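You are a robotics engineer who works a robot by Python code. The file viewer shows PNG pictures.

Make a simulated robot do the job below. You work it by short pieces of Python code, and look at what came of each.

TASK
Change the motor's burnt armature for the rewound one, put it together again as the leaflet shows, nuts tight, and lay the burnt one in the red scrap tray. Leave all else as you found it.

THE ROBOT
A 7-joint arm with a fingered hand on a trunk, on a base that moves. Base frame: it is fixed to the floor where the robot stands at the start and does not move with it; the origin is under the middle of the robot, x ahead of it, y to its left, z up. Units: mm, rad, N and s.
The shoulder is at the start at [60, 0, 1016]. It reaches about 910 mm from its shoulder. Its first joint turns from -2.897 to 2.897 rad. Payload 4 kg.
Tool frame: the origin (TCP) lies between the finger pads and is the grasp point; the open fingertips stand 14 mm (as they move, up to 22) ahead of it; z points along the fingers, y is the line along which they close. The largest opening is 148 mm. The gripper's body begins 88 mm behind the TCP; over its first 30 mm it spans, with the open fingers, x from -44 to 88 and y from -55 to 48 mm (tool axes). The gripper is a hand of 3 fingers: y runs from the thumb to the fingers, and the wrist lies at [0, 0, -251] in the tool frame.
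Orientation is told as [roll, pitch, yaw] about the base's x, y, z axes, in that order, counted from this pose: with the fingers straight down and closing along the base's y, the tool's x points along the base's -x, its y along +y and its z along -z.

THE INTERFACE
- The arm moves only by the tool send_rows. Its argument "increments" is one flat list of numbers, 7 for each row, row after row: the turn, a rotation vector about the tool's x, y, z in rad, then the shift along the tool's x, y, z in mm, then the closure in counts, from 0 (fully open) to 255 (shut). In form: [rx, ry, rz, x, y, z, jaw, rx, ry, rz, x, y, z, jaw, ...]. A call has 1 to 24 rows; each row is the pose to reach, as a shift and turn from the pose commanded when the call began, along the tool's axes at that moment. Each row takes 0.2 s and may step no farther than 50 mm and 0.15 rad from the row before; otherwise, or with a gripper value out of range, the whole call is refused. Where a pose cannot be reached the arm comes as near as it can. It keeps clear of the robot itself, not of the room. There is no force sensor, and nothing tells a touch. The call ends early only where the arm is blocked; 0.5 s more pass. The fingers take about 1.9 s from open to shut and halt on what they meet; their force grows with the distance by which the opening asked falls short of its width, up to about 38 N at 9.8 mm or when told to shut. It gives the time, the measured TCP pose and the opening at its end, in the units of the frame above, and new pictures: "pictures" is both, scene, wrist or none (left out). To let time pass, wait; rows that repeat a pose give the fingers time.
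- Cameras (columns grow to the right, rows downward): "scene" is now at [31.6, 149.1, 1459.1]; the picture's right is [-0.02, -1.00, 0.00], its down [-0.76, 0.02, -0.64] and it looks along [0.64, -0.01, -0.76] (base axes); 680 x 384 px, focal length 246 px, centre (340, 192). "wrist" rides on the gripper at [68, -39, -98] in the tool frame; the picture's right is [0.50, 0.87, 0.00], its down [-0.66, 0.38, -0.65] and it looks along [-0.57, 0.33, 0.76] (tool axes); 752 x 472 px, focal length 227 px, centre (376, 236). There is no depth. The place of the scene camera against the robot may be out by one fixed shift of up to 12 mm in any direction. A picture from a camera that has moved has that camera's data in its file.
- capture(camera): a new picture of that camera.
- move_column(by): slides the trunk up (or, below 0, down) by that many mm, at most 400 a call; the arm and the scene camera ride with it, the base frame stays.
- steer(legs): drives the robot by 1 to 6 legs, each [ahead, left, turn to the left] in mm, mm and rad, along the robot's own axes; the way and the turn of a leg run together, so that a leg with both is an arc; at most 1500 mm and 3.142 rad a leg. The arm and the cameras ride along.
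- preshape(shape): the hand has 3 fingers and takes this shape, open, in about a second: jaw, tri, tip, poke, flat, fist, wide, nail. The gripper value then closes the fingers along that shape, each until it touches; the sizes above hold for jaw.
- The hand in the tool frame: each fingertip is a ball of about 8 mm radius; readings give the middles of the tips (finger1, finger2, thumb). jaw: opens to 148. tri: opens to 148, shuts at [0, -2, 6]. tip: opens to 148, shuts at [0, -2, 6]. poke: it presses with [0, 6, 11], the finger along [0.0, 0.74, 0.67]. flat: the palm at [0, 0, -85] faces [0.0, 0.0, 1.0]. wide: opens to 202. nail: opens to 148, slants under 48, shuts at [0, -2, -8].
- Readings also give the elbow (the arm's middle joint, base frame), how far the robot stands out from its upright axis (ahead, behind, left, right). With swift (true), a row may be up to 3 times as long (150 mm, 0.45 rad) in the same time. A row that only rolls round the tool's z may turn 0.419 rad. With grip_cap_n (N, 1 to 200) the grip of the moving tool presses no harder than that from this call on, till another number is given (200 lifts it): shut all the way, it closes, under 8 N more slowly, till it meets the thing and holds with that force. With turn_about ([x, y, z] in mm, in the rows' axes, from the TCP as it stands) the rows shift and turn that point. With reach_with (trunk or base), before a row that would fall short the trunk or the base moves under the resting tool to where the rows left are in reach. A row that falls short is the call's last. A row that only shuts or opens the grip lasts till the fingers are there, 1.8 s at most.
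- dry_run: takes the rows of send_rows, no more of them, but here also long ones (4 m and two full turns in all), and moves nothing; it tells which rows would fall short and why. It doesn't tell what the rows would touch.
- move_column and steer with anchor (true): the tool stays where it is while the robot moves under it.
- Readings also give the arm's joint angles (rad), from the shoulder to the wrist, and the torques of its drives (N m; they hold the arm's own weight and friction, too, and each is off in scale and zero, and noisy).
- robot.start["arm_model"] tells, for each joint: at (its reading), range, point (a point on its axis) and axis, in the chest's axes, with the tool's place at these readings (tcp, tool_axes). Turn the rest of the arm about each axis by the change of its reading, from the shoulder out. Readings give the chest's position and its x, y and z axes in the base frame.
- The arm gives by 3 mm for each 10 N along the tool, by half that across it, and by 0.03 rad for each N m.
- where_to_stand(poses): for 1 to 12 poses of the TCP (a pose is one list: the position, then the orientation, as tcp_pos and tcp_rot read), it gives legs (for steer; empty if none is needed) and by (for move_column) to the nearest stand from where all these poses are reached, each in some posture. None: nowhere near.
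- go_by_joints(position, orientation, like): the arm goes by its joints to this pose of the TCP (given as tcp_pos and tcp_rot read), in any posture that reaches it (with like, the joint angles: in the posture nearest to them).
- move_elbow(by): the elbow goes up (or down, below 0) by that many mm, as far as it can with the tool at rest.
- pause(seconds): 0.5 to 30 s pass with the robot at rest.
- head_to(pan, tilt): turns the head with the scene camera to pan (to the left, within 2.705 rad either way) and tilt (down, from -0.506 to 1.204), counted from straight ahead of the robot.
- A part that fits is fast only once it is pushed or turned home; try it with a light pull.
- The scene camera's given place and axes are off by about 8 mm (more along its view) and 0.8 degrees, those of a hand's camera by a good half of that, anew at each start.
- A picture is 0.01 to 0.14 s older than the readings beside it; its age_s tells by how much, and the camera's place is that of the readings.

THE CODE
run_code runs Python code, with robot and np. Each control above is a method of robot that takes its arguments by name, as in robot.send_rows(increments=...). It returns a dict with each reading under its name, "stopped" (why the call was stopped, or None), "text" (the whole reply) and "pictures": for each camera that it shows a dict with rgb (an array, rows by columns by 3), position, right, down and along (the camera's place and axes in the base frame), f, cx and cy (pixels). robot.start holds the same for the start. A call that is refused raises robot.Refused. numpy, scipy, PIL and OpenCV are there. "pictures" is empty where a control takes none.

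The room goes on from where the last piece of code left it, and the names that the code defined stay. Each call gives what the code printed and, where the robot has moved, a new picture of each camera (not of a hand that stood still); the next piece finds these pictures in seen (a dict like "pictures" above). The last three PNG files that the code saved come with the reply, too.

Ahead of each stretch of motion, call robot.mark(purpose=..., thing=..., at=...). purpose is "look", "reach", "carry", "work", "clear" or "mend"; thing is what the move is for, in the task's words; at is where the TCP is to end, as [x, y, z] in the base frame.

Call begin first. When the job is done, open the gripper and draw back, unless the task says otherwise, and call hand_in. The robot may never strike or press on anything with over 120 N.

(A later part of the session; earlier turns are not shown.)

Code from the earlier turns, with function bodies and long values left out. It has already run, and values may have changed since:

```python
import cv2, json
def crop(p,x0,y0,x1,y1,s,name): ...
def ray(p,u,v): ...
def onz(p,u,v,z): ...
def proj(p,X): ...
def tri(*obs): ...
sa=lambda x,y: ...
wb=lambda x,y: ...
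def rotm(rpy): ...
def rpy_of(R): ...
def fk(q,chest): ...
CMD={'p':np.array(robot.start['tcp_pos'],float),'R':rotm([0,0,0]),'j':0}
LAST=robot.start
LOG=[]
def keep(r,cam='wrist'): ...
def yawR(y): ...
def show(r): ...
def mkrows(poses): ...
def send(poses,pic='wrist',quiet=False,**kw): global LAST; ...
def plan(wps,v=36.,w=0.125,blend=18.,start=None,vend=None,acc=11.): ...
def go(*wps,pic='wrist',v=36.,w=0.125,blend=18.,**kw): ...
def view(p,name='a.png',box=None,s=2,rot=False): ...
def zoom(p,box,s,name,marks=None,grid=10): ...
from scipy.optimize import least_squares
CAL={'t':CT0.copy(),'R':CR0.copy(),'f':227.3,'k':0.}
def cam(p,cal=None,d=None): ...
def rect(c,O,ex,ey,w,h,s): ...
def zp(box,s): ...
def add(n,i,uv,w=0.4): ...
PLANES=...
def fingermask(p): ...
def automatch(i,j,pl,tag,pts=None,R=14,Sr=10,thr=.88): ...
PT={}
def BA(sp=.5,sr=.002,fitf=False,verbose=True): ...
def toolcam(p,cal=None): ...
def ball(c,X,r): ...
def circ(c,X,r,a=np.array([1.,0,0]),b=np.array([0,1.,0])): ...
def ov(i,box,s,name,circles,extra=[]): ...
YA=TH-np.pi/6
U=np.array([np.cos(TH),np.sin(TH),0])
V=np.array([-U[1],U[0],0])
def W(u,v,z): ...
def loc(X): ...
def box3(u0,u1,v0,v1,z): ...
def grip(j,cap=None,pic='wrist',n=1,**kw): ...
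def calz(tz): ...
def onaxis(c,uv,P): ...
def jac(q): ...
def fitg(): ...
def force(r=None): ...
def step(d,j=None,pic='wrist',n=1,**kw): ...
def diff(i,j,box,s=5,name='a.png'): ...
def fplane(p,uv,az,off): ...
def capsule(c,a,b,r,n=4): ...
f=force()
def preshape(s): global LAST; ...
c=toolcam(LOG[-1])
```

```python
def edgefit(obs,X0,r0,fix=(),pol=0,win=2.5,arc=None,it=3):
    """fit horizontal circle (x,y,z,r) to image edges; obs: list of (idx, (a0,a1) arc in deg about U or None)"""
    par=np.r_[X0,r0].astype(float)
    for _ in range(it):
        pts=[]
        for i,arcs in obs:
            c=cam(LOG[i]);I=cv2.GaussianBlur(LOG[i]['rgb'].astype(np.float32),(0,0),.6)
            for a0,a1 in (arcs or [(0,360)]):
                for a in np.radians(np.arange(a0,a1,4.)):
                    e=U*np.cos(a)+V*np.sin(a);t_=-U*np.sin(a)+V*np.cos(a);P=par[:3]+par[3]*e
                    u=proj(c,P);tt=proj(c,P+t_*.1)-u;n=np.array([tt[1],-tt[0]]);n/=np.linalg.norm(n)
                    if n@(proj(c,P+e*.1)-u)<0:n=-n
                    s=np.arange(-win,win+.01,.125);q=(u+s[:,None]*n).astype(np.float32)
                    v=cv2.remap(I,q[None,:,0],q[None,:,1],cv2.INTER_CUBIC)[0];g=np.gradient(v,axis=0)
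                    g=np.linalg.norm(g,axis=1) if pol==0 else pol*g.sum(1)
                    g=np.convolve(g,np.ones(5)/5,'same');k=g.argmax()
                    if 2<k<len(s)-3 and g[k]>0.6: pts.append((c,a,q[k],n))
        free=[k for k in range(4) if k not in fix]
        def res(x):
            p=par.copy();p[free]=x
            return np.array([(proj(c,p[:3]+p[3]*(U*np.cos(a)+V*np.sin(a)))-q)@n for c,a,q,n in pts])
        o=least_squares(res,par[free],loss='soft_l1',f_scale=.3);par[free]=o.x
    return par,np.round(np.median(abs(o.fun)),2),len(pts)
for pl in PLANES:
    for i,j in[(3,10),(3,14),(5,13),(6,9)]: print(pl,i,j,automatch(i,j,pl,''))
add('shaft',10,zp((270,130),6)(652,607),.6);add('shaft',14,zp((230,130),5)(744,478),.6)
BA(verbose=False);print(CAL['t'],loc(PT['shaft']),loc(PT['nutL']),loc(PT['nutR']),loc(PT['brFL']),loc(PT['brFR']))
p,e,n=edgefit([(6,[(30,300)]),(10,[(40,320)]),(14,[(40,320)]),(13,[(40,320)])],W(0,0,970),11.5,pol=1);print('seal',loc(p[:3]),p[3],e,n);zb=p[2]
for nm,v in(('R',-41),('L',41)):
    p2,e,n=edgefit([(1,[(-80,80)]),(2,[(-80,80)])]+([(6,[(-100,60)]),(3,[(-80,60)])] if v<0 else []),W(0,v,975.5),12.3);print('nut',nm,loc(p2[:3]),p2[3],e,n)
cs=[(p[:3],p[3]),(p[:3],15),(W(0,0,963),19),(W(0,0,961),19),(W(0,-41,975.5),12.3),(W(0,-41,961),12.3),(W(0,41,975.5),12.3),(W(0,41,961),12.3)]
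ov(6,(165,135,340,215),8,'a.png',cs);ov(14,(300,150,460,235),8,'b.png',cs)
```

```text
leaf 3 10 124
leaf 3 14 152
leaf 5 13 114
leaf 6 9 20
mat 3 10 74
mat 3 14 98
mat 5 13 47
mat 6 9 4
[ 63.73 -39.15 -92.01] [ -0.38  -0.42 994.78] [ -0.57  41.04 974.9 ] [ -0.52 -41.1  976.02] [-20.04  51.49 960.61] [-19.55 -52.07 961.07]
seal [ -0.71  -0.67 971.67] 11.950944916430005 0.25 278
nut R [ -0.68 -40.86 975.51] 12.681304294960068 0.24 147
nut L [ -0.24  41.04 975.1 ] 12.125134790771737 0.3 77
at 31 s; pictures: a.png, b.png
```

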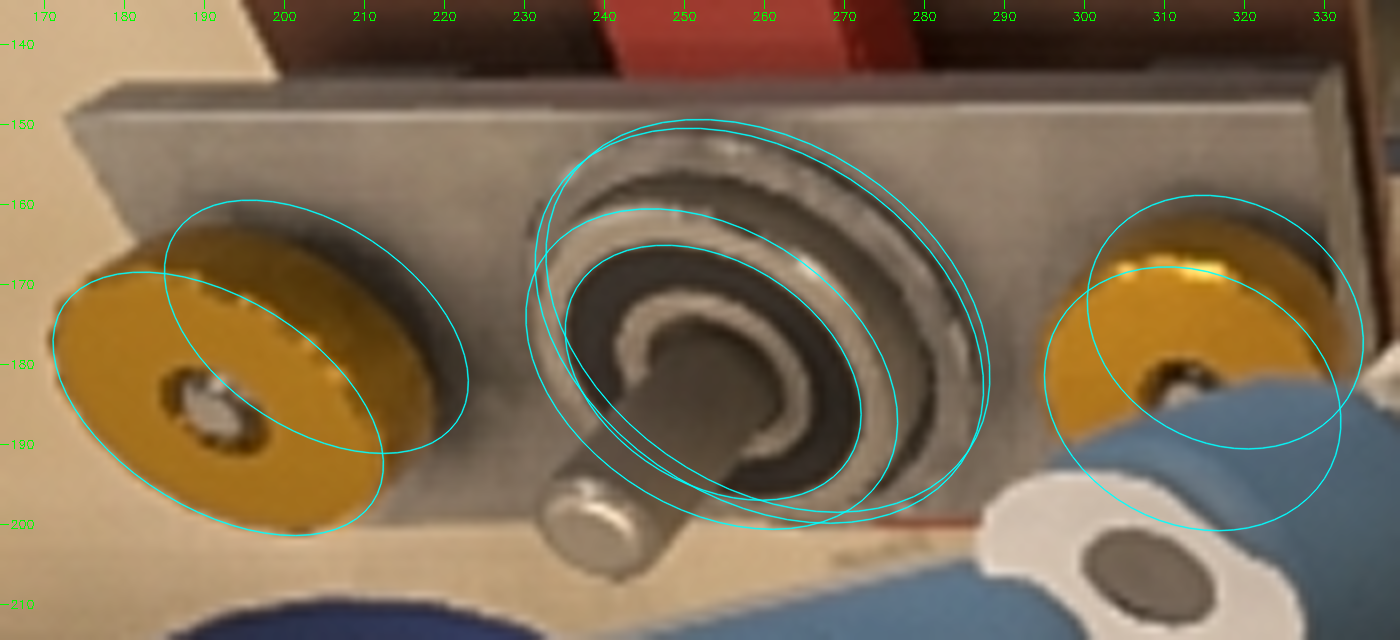

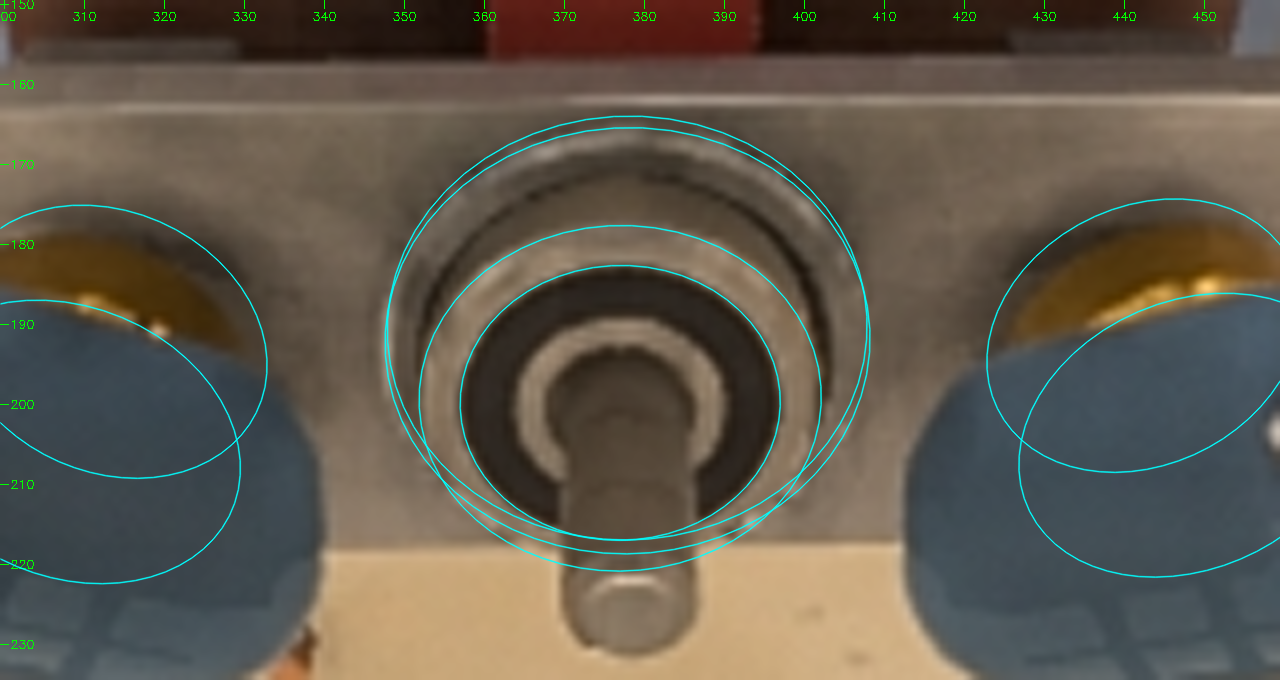

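```python
C=W(-0.5,-0.2,0);print(C)
robot.mark(purpose='reach',thing='top bearing',at=W(-3,0,964).tolist())
r=go((W(-3,0,982),YA,186,12),(W(-3,0,964),YA,186,6));print(force())
def tipsview(name='a.png',box=(270,130,490,300),s=6,i=-1):
    c=toolcam(LOG[i]);zoom(LOG[i],box,s,name,[ball(c,t,8) for t in LOG[i]['tips']],grid=20)
tipsview()
```

```text
[429.59 174.65   0.  ]
t 31.9 pos [426.8, 173.5, 963.8] rot [-0.001, 0.0, -0.205] w 39.8 stop None 
 cmd [426.74 173.71 964.  ] [0.0, 0.0, -0.205] 186.0 tips [[24.5, 13.8, -7.9], [-24.5, 13.5, -7.6], [0.0, -28.6, -8.6]] 
 q [-0.257, 0.211, 0.209, 1.866, -0.049, 1.07, -0.88] tau [0.36, -10.17, 0.22, -6.17, -0.06, 0.03, -0.03]
 pic 15
(-0.2, array([-0.12, -0.07,  0.01]))
at 32 s; pictures: scene, wrist, a.png
```

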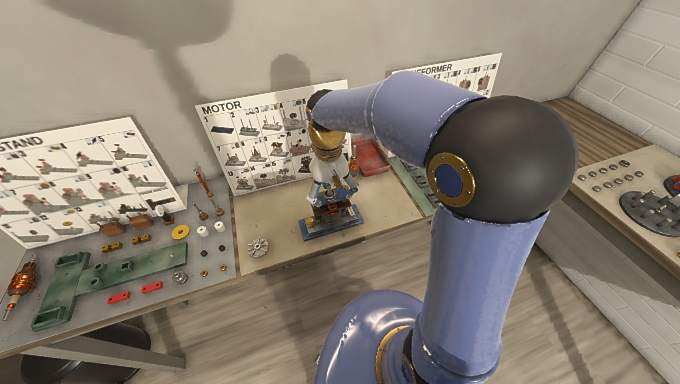

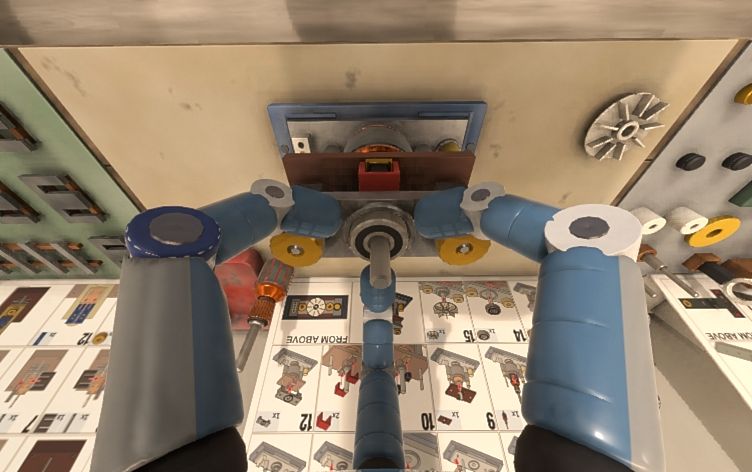

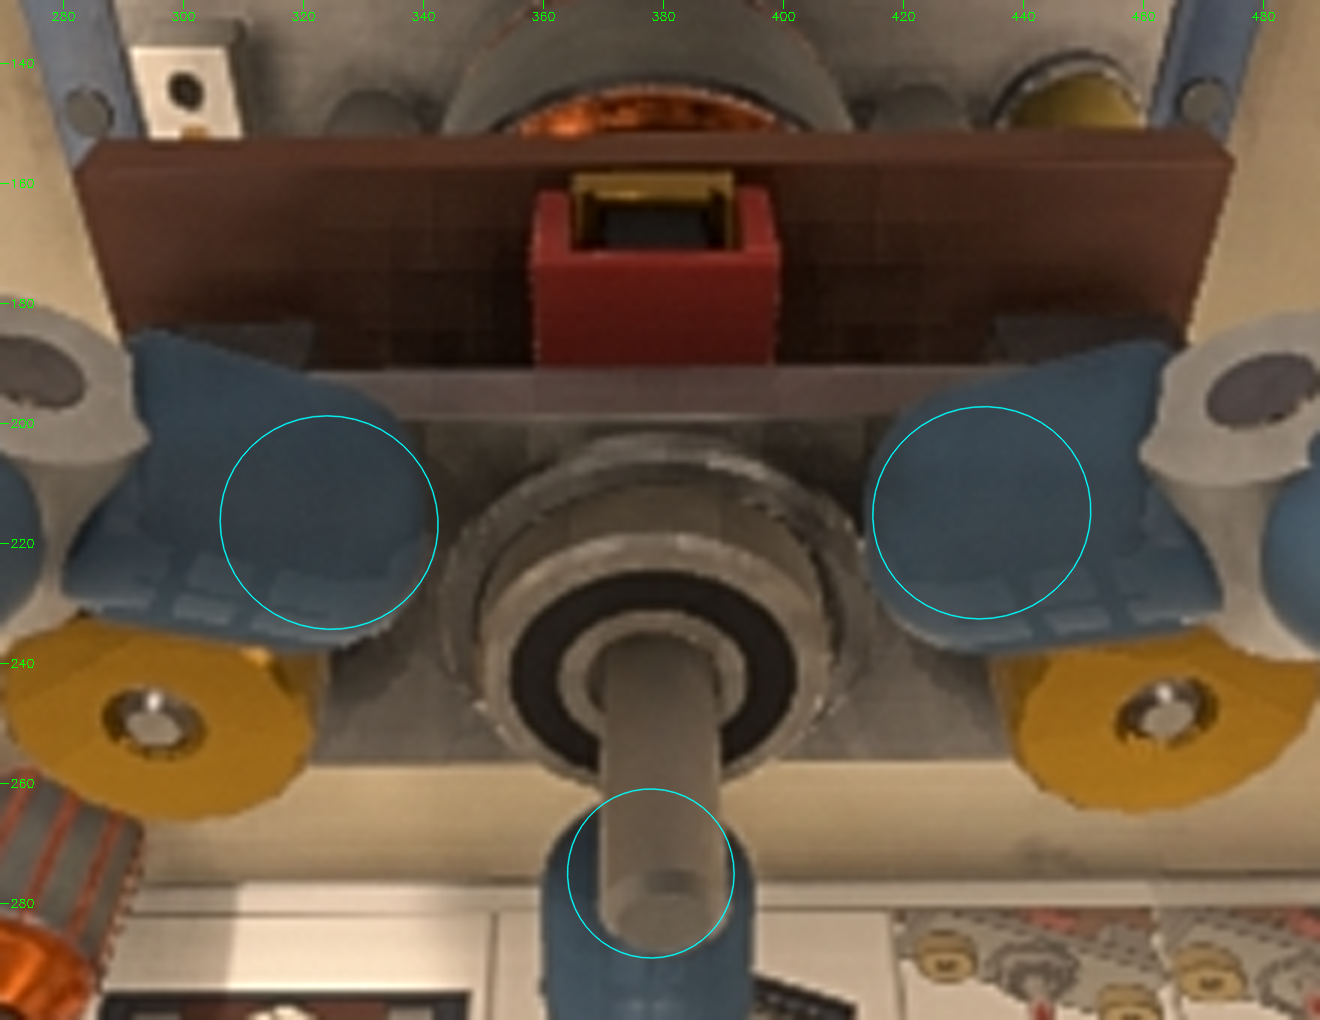

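```python
r=step([0,0,-3],n=1)
tipsview()
```

```text
t 32.4 pos [428.0, 175.3, 961.3] rot [-0.001, 0.0, -0.205] w 39.8 stop None 
 cmd [426.74 173.71 961.  ] [0.0, 0.0, -0.205] 186.0 tips [[24.5, 13.8, -7.9], [-24.5, 13.5, -7.6], [0.0, -28.6, -8.6]] 
 q [-0.258, 0.215, 0.209, 1.869, -0.051, 1.063, -0.88] tau [-0.08, -10.01, 0.48, -6.22, -0.05, 0.03, 0.01]
 pic 16
 Fz (0.0, array([ 0.08,  0.18, -0.05]))
at 32 s; pictures: scene, wrist, a.png
```

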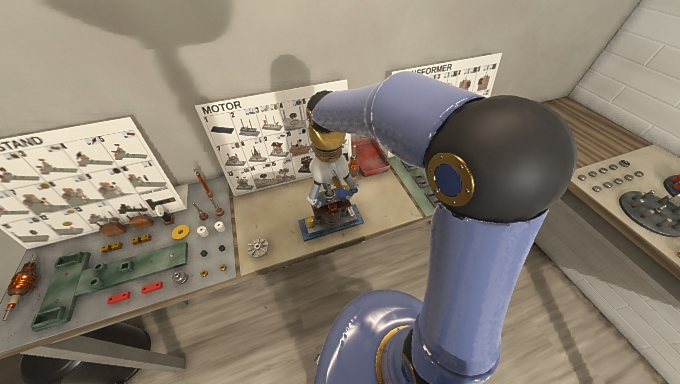

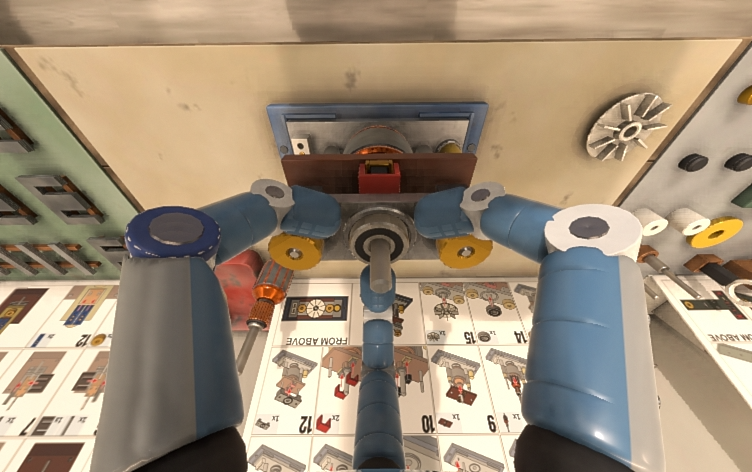

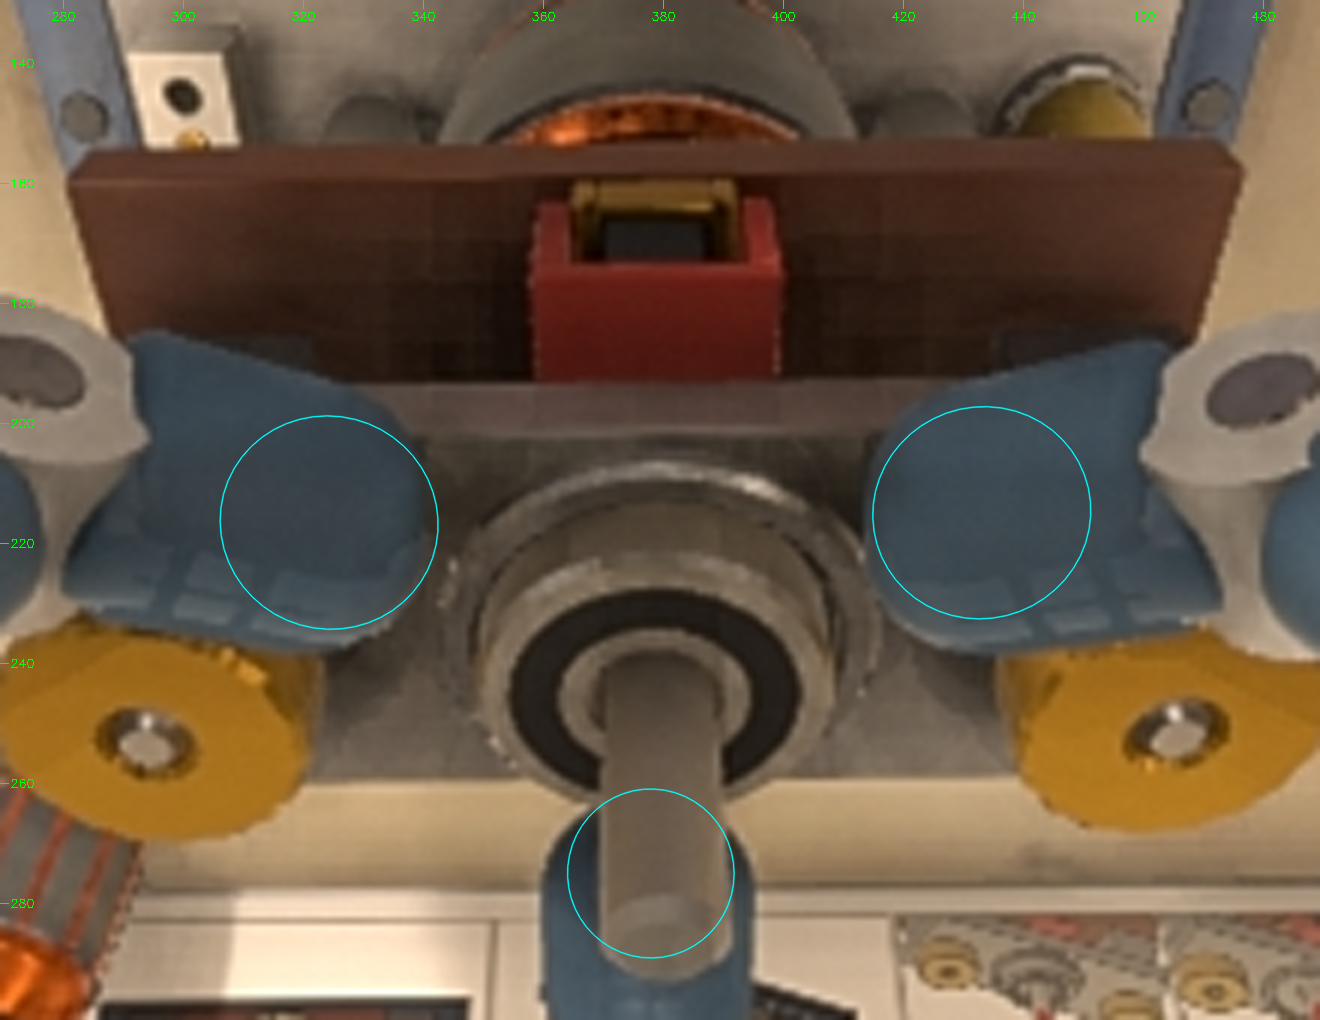

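```python
r=step([0,0,-2.2],n=1)
tipsview()
```

```text
t 32.9 pos [427.1, 174.4, 960.0] rot [-0.001, 0.0, -0.205] w 40.1 stop None 
 cmd [426.74 173.71 958.8 ] [0.0, 0.0, -0.205] 186.0 tips [[24.1, 13.7, -9.2], [-24.5, 13.5, -7.6], [0.0, -28.6, -8.6]] 
 q [-0.258, 0.216, 0.209, 1.873, -0.051, 1.058, -0.88] tau [0.06, -9.17, 0.53, -5.92, -0.03, 0.13, 0.01]
 pic 17
 Fz (1.7, array([0.92, 0.23, 0.23]))
at 33 s; pictures: scene, wrist, a.png
```

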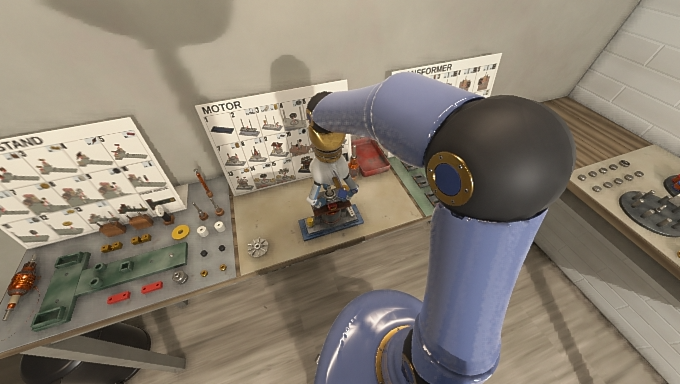

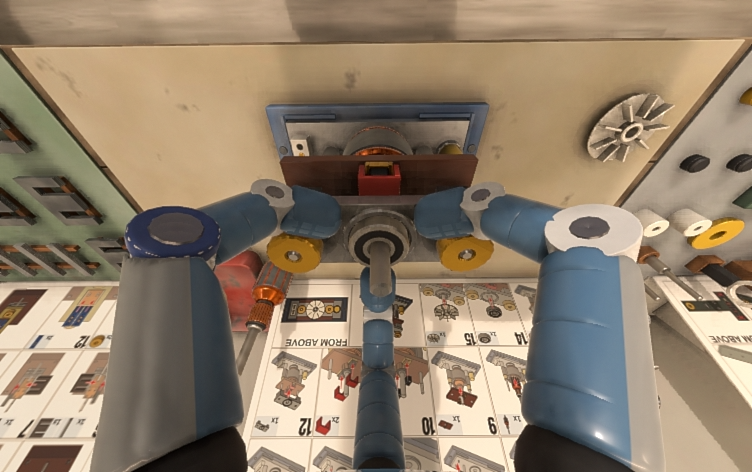

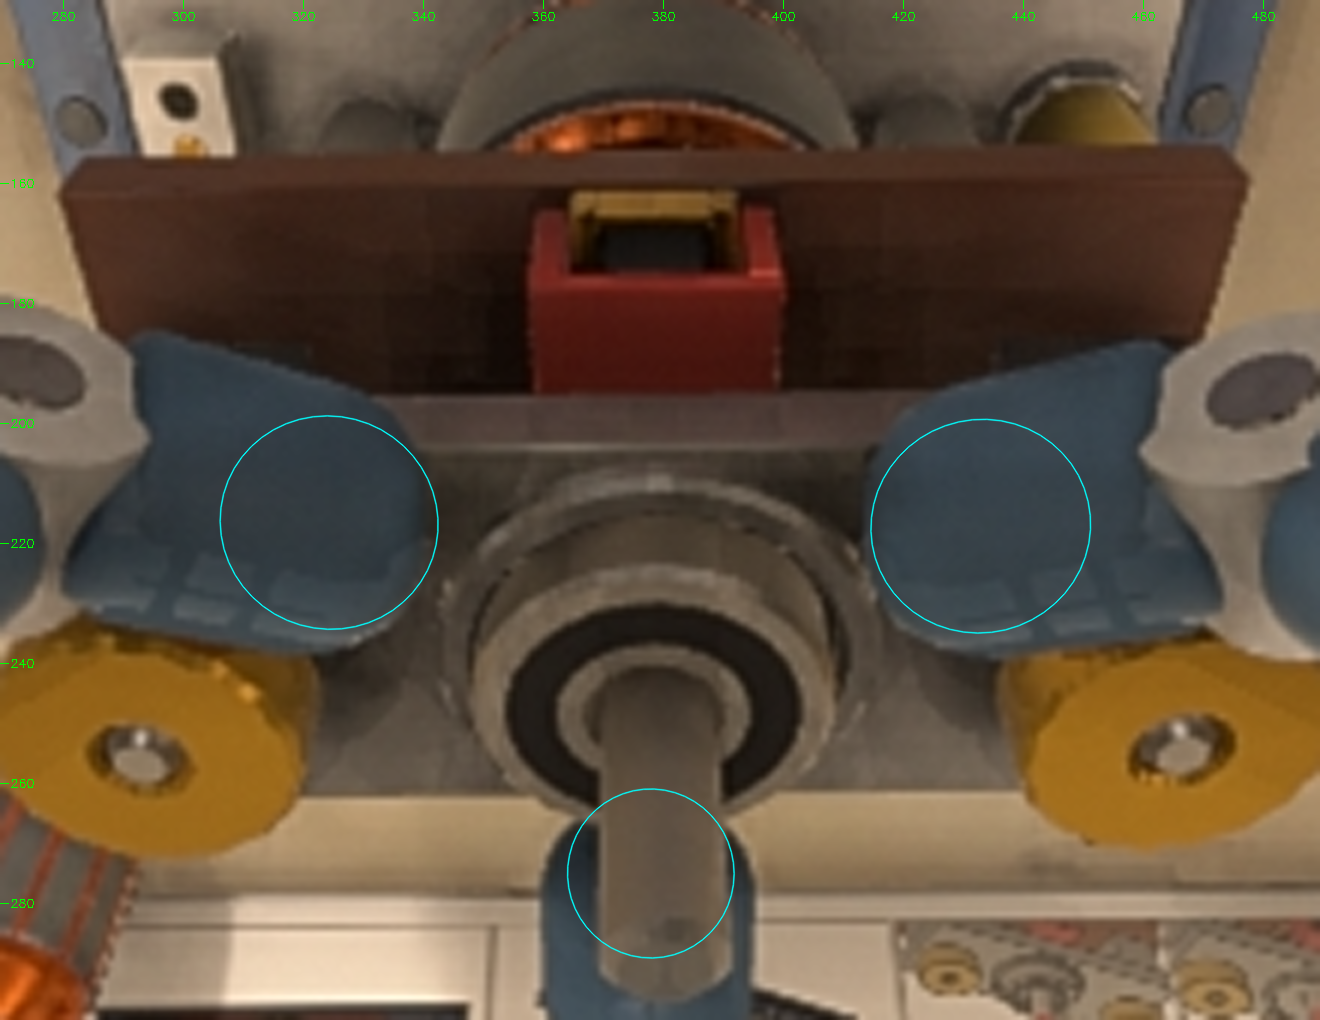

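```python
r=send([(W(-2,0,961.8),CMD['R'],186)],pic=None)
r=grip(255,5);print(force())
tipsview()
```

```text
t 33.3 pos [427.4, 173.5, 961.0] rot [-0.001, 0.0, -0.205] w 40.1 stop None 
 cmd [427.69 174.03 961.8 ] [0.0, 0.0, -0.205] 186 tips [[24.1, 13.7, -9.2], [-24.5, 13.5, -7.6], [0.0, -28.6, -8.6]] 
 q [-0.257, 0.216, 0.209, 1.864, -0.051, 1.066, -0.88] tau [0.28, -9.85, 0.39, -6.4, -0.01, 0.09, -0.03]
t 34.8 pos [427.6, 174.0, 961.1] rot [0.001, 0.0, -0.205] w 31.5 stop None 
 cmd [427.69 174.03 961.8 ] [0.0, 0.0, -0.205] 255 tips [[20.5, 10.1, -7.4], [-22.1, 12.4, -8.1], [-0.7, -21.0, -9.6]] 
 q [-0.257, 0.216, 0.209, 1.862, -0.051, 1.066, -0.881] tau [1.04, -9.63, -0.37, -5.14, -0.49, 0.39, -0.02]
 pic 18
(2.1, array([ 0.48, -0.67,  1.04]))
at 35 s; pictures: scene, wrist, a.png
```

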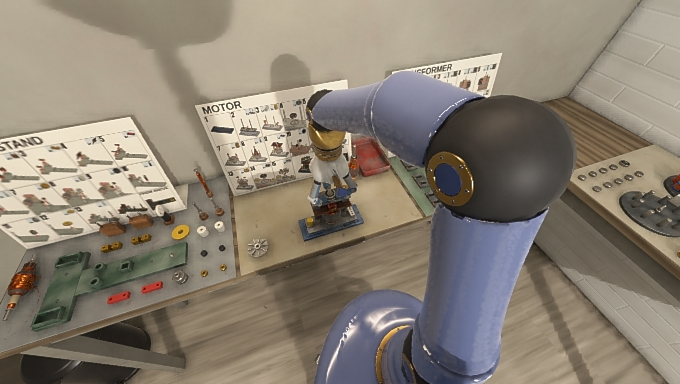

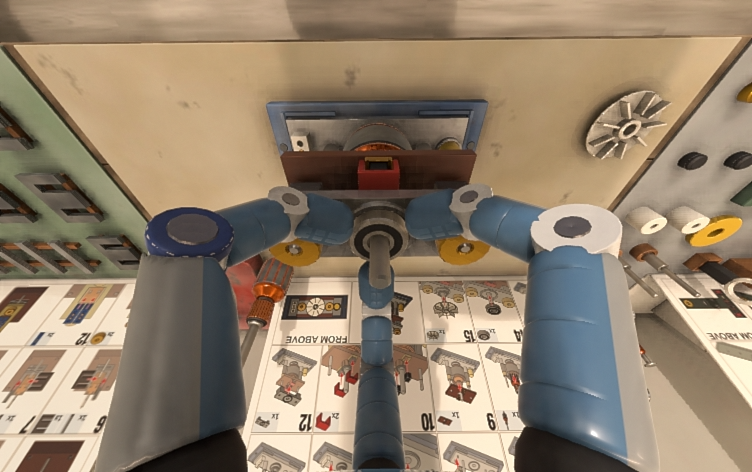

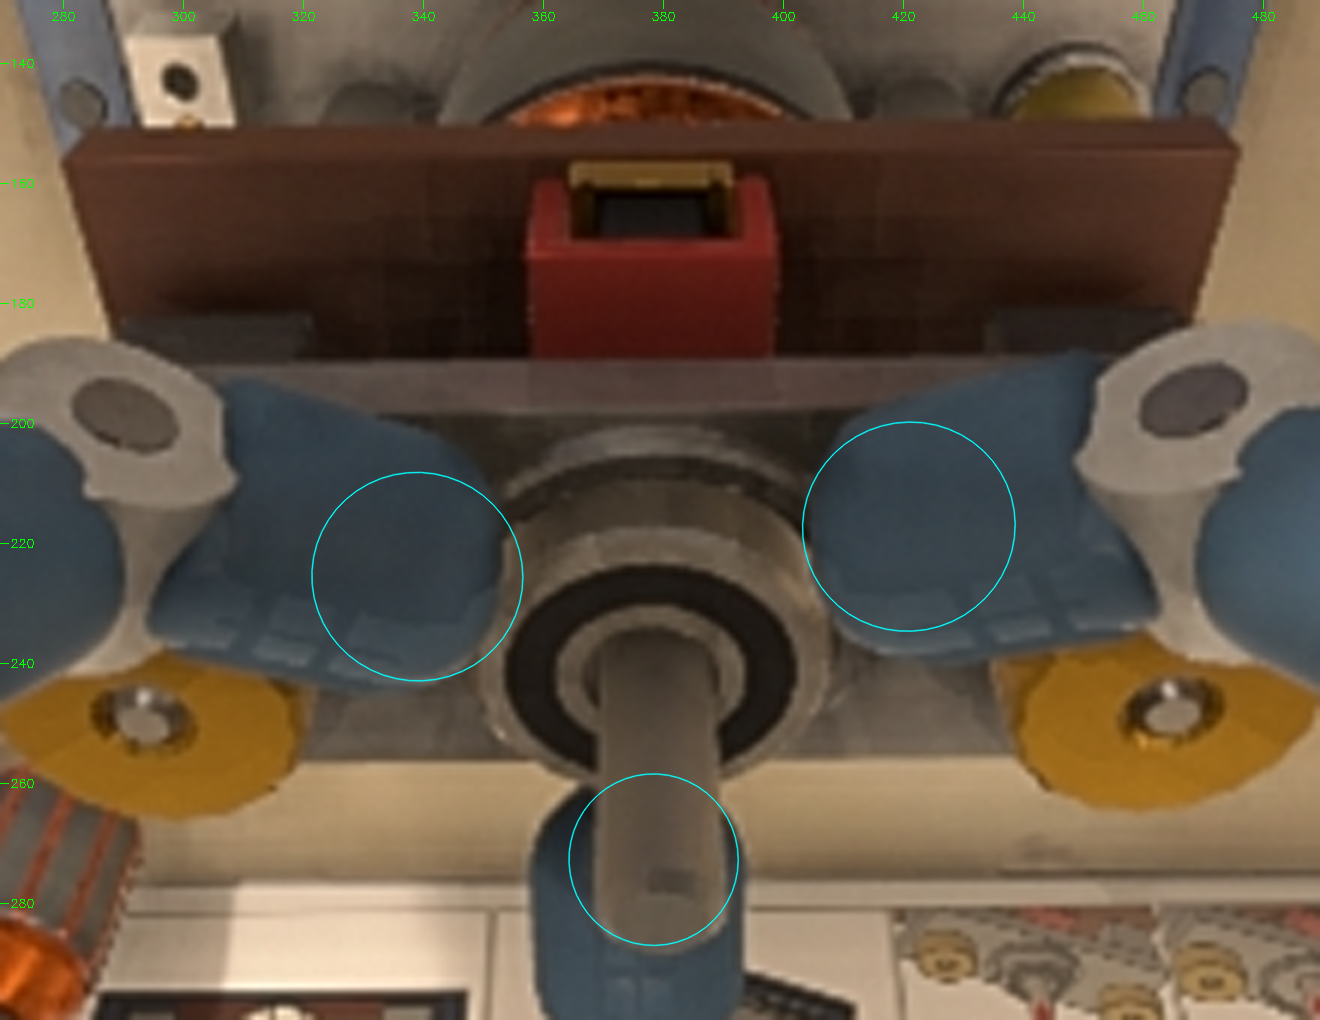

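```python
robot.mark(purpose='work',thing='top bearing',at=W(-1,0,974).tolist())
r=go((W(-1,0,974),YA,255),v=5);print(force())
tipsview()
```

```text
t 36.0 pos [429.6, 172.2, 975.5] rot [-0.001, 0.0, -0.205] w 22.4 stop None 
 cmd [428.64 174.34 974.  ] [0.0, 0.0, -0.205] 255.0 tips [[13.9, 7.9, -8.8], [-16.3, 9.4, -9.1], [0.3, -18.1, -9.2]] 
 q [-0.255, 0.204, 0.211, 1.84, -0.047, 1.103, -0.885] tau [-0.08, -9.61, 0.46, -6.37, -0.03, 0.04, 0.01]
 pic 19
(0.5, array([ 0.42,  0.17, -0.1 ]))
at 36 s; pictures: scene, wrist, a.png
```

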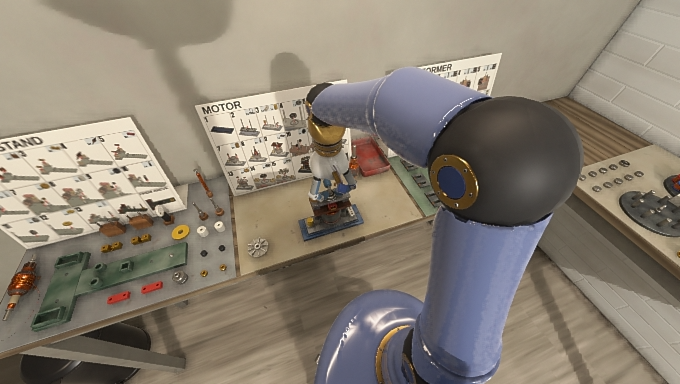

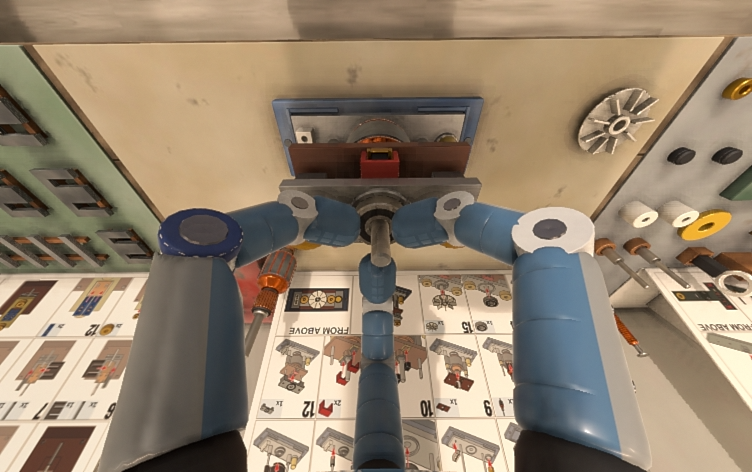

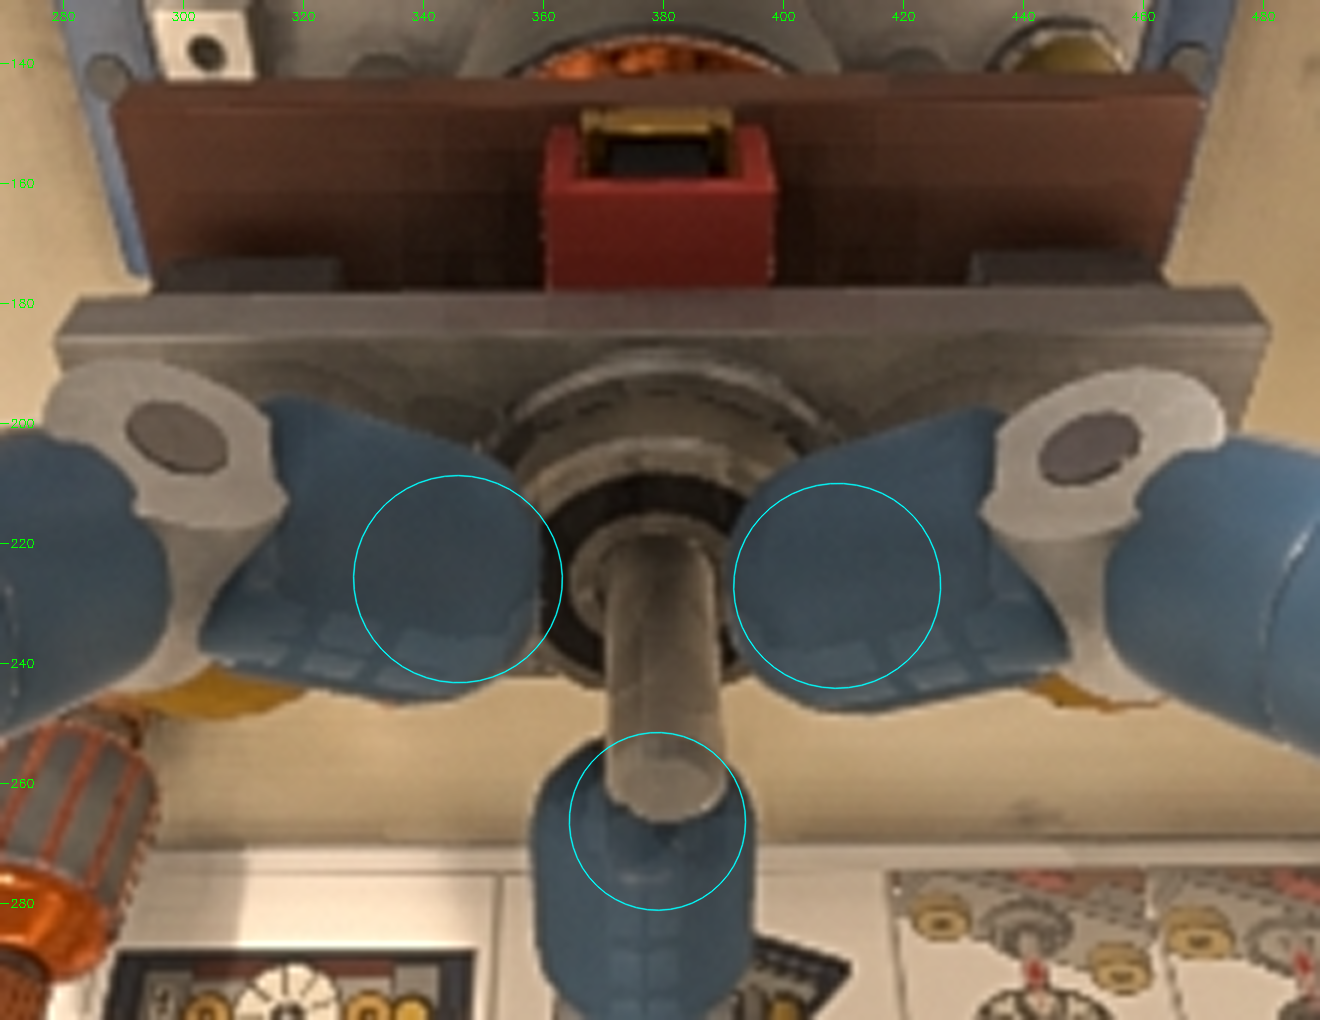

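```python
for pl in PLANES:
    for i,j in[(14,17),(14,15),(14,18),(14,19)]: print(pl,i,j,automatch(i,j,pl,''))
BA(verbose=False);print(CAL['t'])
for i in(13,14,15,17,18,19): print(i,LOG[i]['tp']+LOG[i]['d'][:3],LOG[i]['cp'])
cs=[(W(0,0,971.6),15),(W(0,0,964),16),(W(0,0,963.5),18.5),(W(0,0,961),18.5)]
ov(17,(335,195,425,270),12,'a.png',cs);ov(6,(222,142,296,208),14,'b.png',cs)
diff(17,18,(335,195,425,270),9,'c.png')
```

```text
leaf 14 17 110
leaf 14 15 120
leaf 14 18 115
leaf 14 19 120
mat 14 17 34
mat 14 15 46
mat 14 18 46
mat 14 19 49
[ 63.48 -38.96 -91.97]
13 [430.88 174.97 974.49] [430. 175. 971.]
14 [430.87 175.24 996.27] [430. 175. 996.]
15 [427.17 173.64 963.5 ] [426.74 173.71 964.  ]
17 [427.13 173.66 959.49] [426.74 173.71 958.8 ]
18 [428.31 174.26 962.49] [427.69 174.03 961.8 ]
19 [428.72 173.59 974.54] [428.64 174.34 974.  ]
at 36 s; pictures: a.png, b.png, c.png
```

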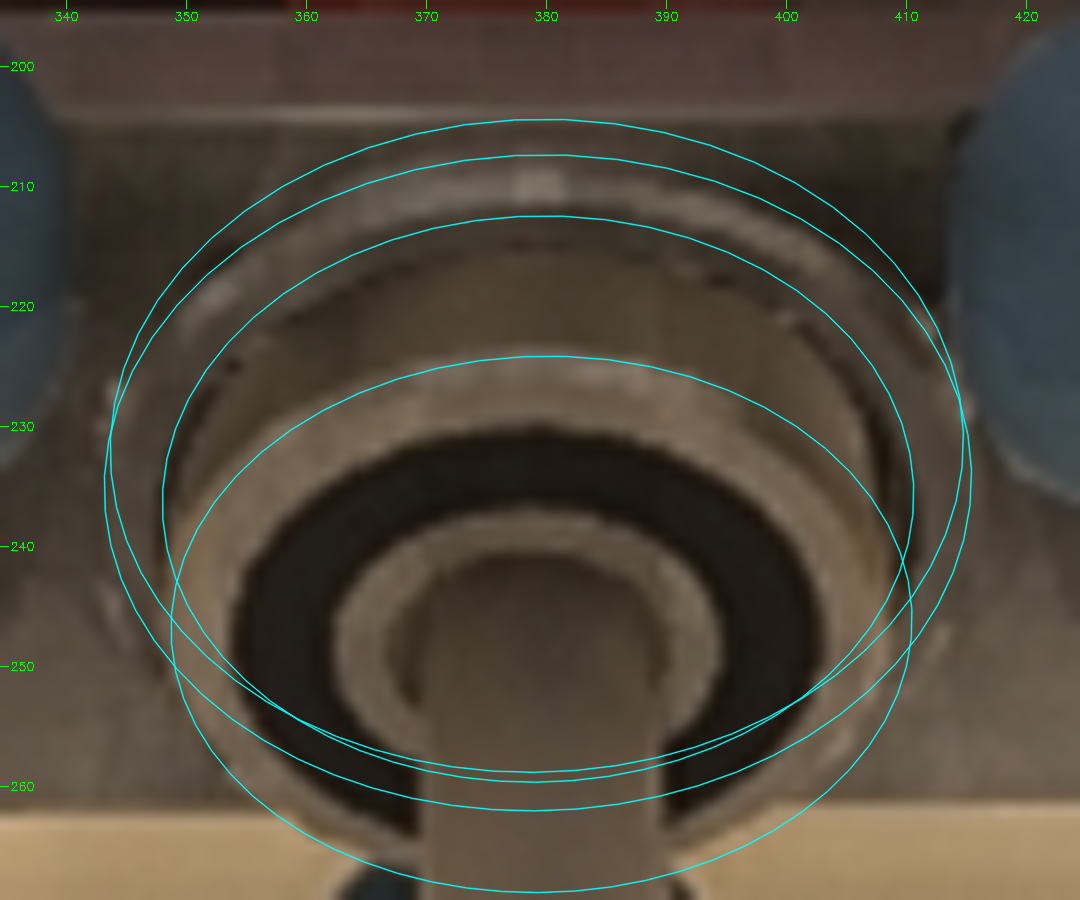

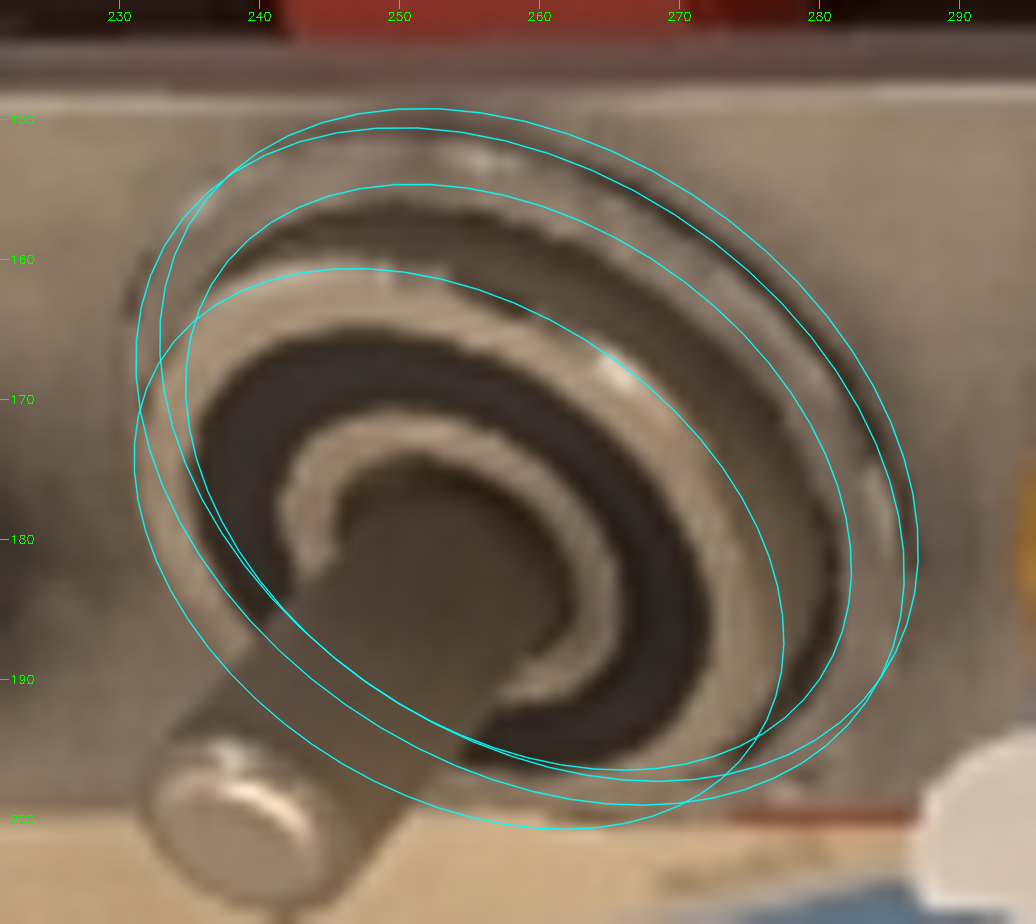

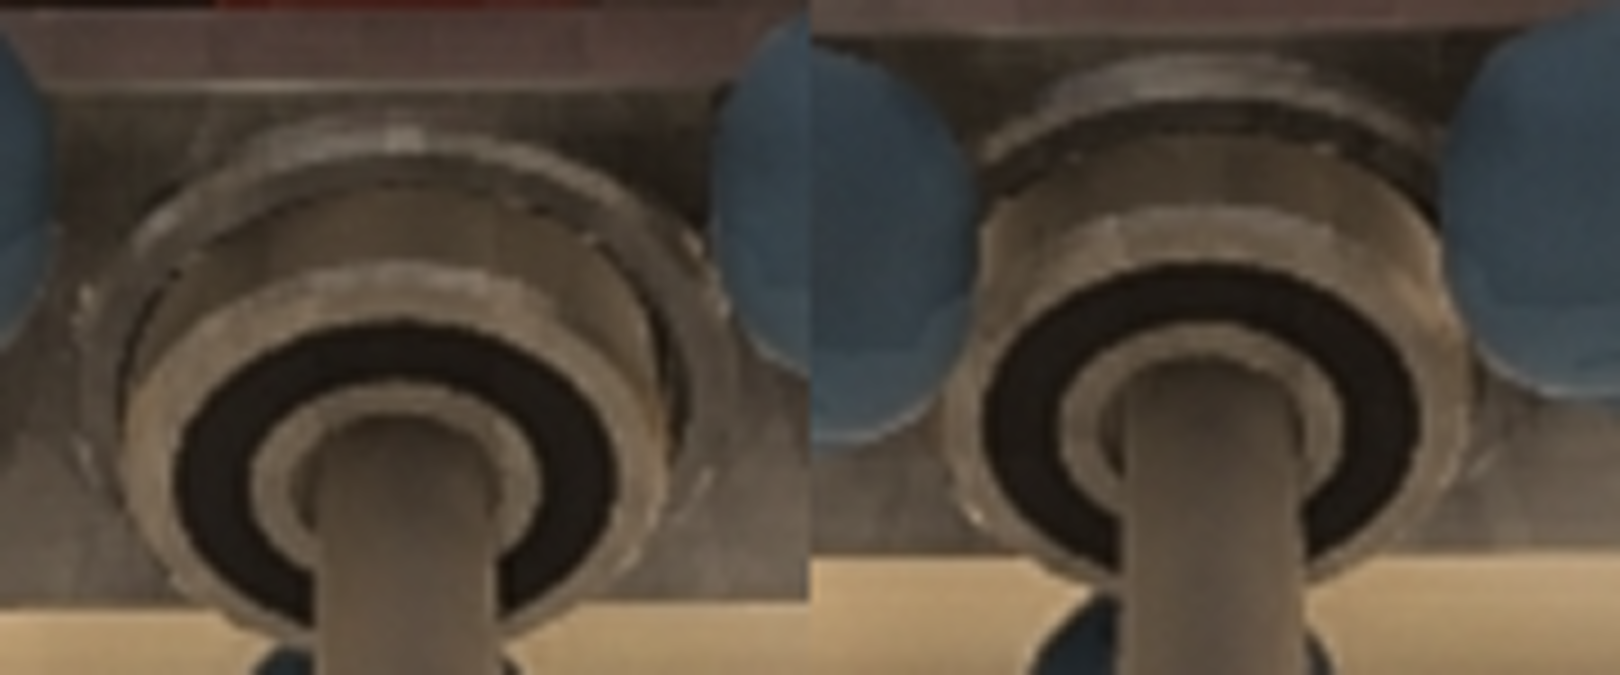

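```python
robot.mark(purpose='reach',thing='right nut',at=W(0,-41,992).tolist())
r=go((W(0,0,980),YA,185,8),(W(0,0,1000),YA,170,14),pic=None,quiet=True)
preshape('tri')
NR=W(0,-40.8,0);NL=W(0,41.3,0)
print(loc(PT['nutR']),loc(PT['nutL']))
r=go((NR+[0,0,998],YA,60),pic=None,quiet=True)
r=grip(197)
tipsview(box=(270,130,520,300))
```

```text
t 38.4 pos [431.3, 174.9, 999.4] rot [-0.001, 0.0, -0.205] w 143.0 stop None 
 cmd [ 429.59  174.65 1000.  ] [0.0, 0.0, -0.205] 0 tips [[70.4, 41.3, 6.3], [-70.0, 41.4, 5.9], [0.3, -80.5, 6.0]] 
 q [-0.253, 0.185, 0.213, 1.782, -0.042, 1.18, -0.888] tau [0.09, -9.78, 0.27, -6.65, 0.0, 0.05, -0.04]
[  0.07 -40.96 975.99] [  0.04  41.15 974.91]
t 42.4 pos [444.1, 136.2, 998.1] rot [-0.001, 0.0, -0.205] w 35.3 stop None 
 cmd [442.38 135.91 998.  ] [0.0, 0.0, -0.205] 197 tips [[20.9, 11.3, 6.9], [-21.7, 11.9, 6.3], [-0.7, -26.8, 6.0]] 
 q [-0.185, 0.176, 0.176, 1.798, -0.033, 1.169, -0.997] tau [0.08, -9.57, 0.41, -6.57, -0.03, 0.08, 0.01]
 pic 20
at 42 s; pictures: scene, wrist, a.png
```

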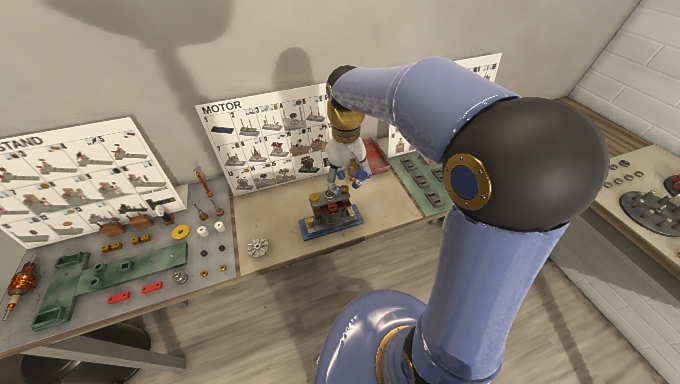

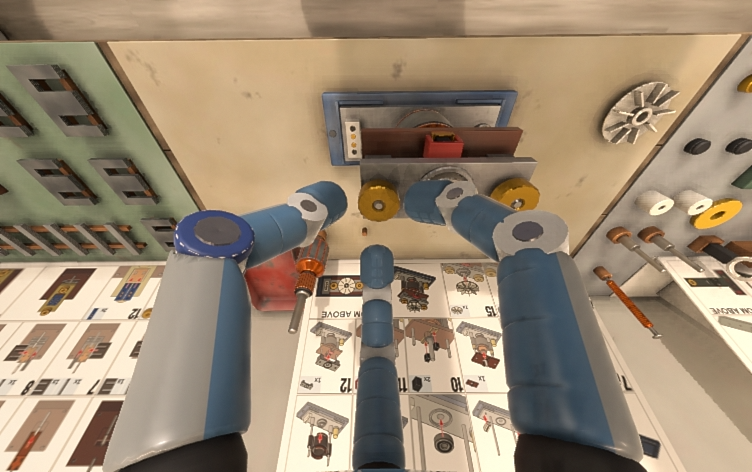

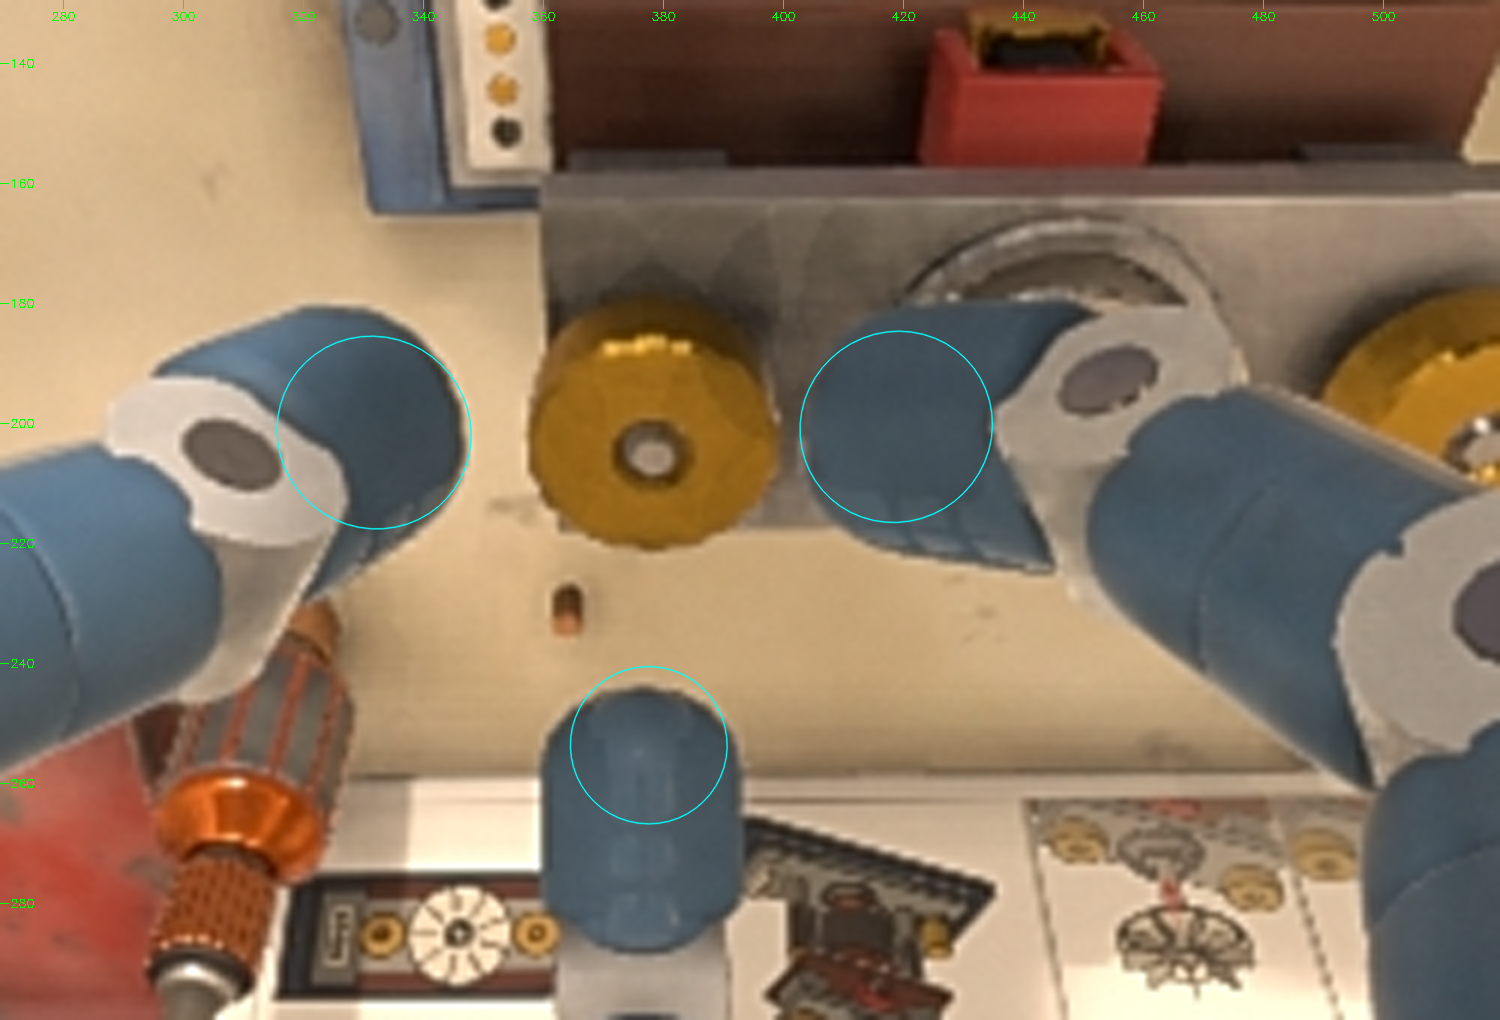

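```python
CMD['p']=CMD['p']+[0.6,0,0.2]
NR=W(0,-41,0);NL=W(0,41.1,0)
robot.mark(purpose='reach',thing='right nut',at=(NR+[0,0,976]).tolist())
r=go((NR+[0,0,976],YA+0.03,200),v=9);print(force())
if abs(force()[0])<4: r=grip(255,18);print(force())
tipsview(box=(270,130,520,300))
```

```text
t 43.5 pos [441.8, 135.6, 973.8] rot [0.0, 0.001, -0.18] w 31.2 stop None 
 cmd [442.45 135.72 976.  ] [0.0, 0.0, -0.175] 200.0 tips [[20.5, 11.6, 6.2], [-20.2, 11.0, 5.9], [0.7, -24.2, 6.3]] 
 q [-0.183, 0.197, 0.178, 1.843, -0.038, 1.107, -1.018] tau [0.19, -10.21, 0.26, -6.26, 0.0, -0.02, 0.01]
 pic 21
(-0.3, array([-0.22,  0.04,  0.01]))
t 45.5 pos [441.9, 135.2, 973.3] rot [0.0, 0.001, -0.178] w 19.7 stop None 
 cmd [442.45 135.72 976.  ] [0.0, 0.0, -0.175] 255 tips [[16.3, 7.8, 6.8], [-15.1, 8.7, 5.1], [0.1, -14.9, 6.0]] 
 q [-0.183, 0.197, 0.178, 1.845, -0.038, 1.105, -1.019] tau [-0.03, -11.14, 0.45, -8.37, 0.12, -0.11, 0.01]
 pic 22
(-4.4, array([-1.15,  0.23, -2.1 ]))
at 45 s; pictures: scene, wrist, a.png
```

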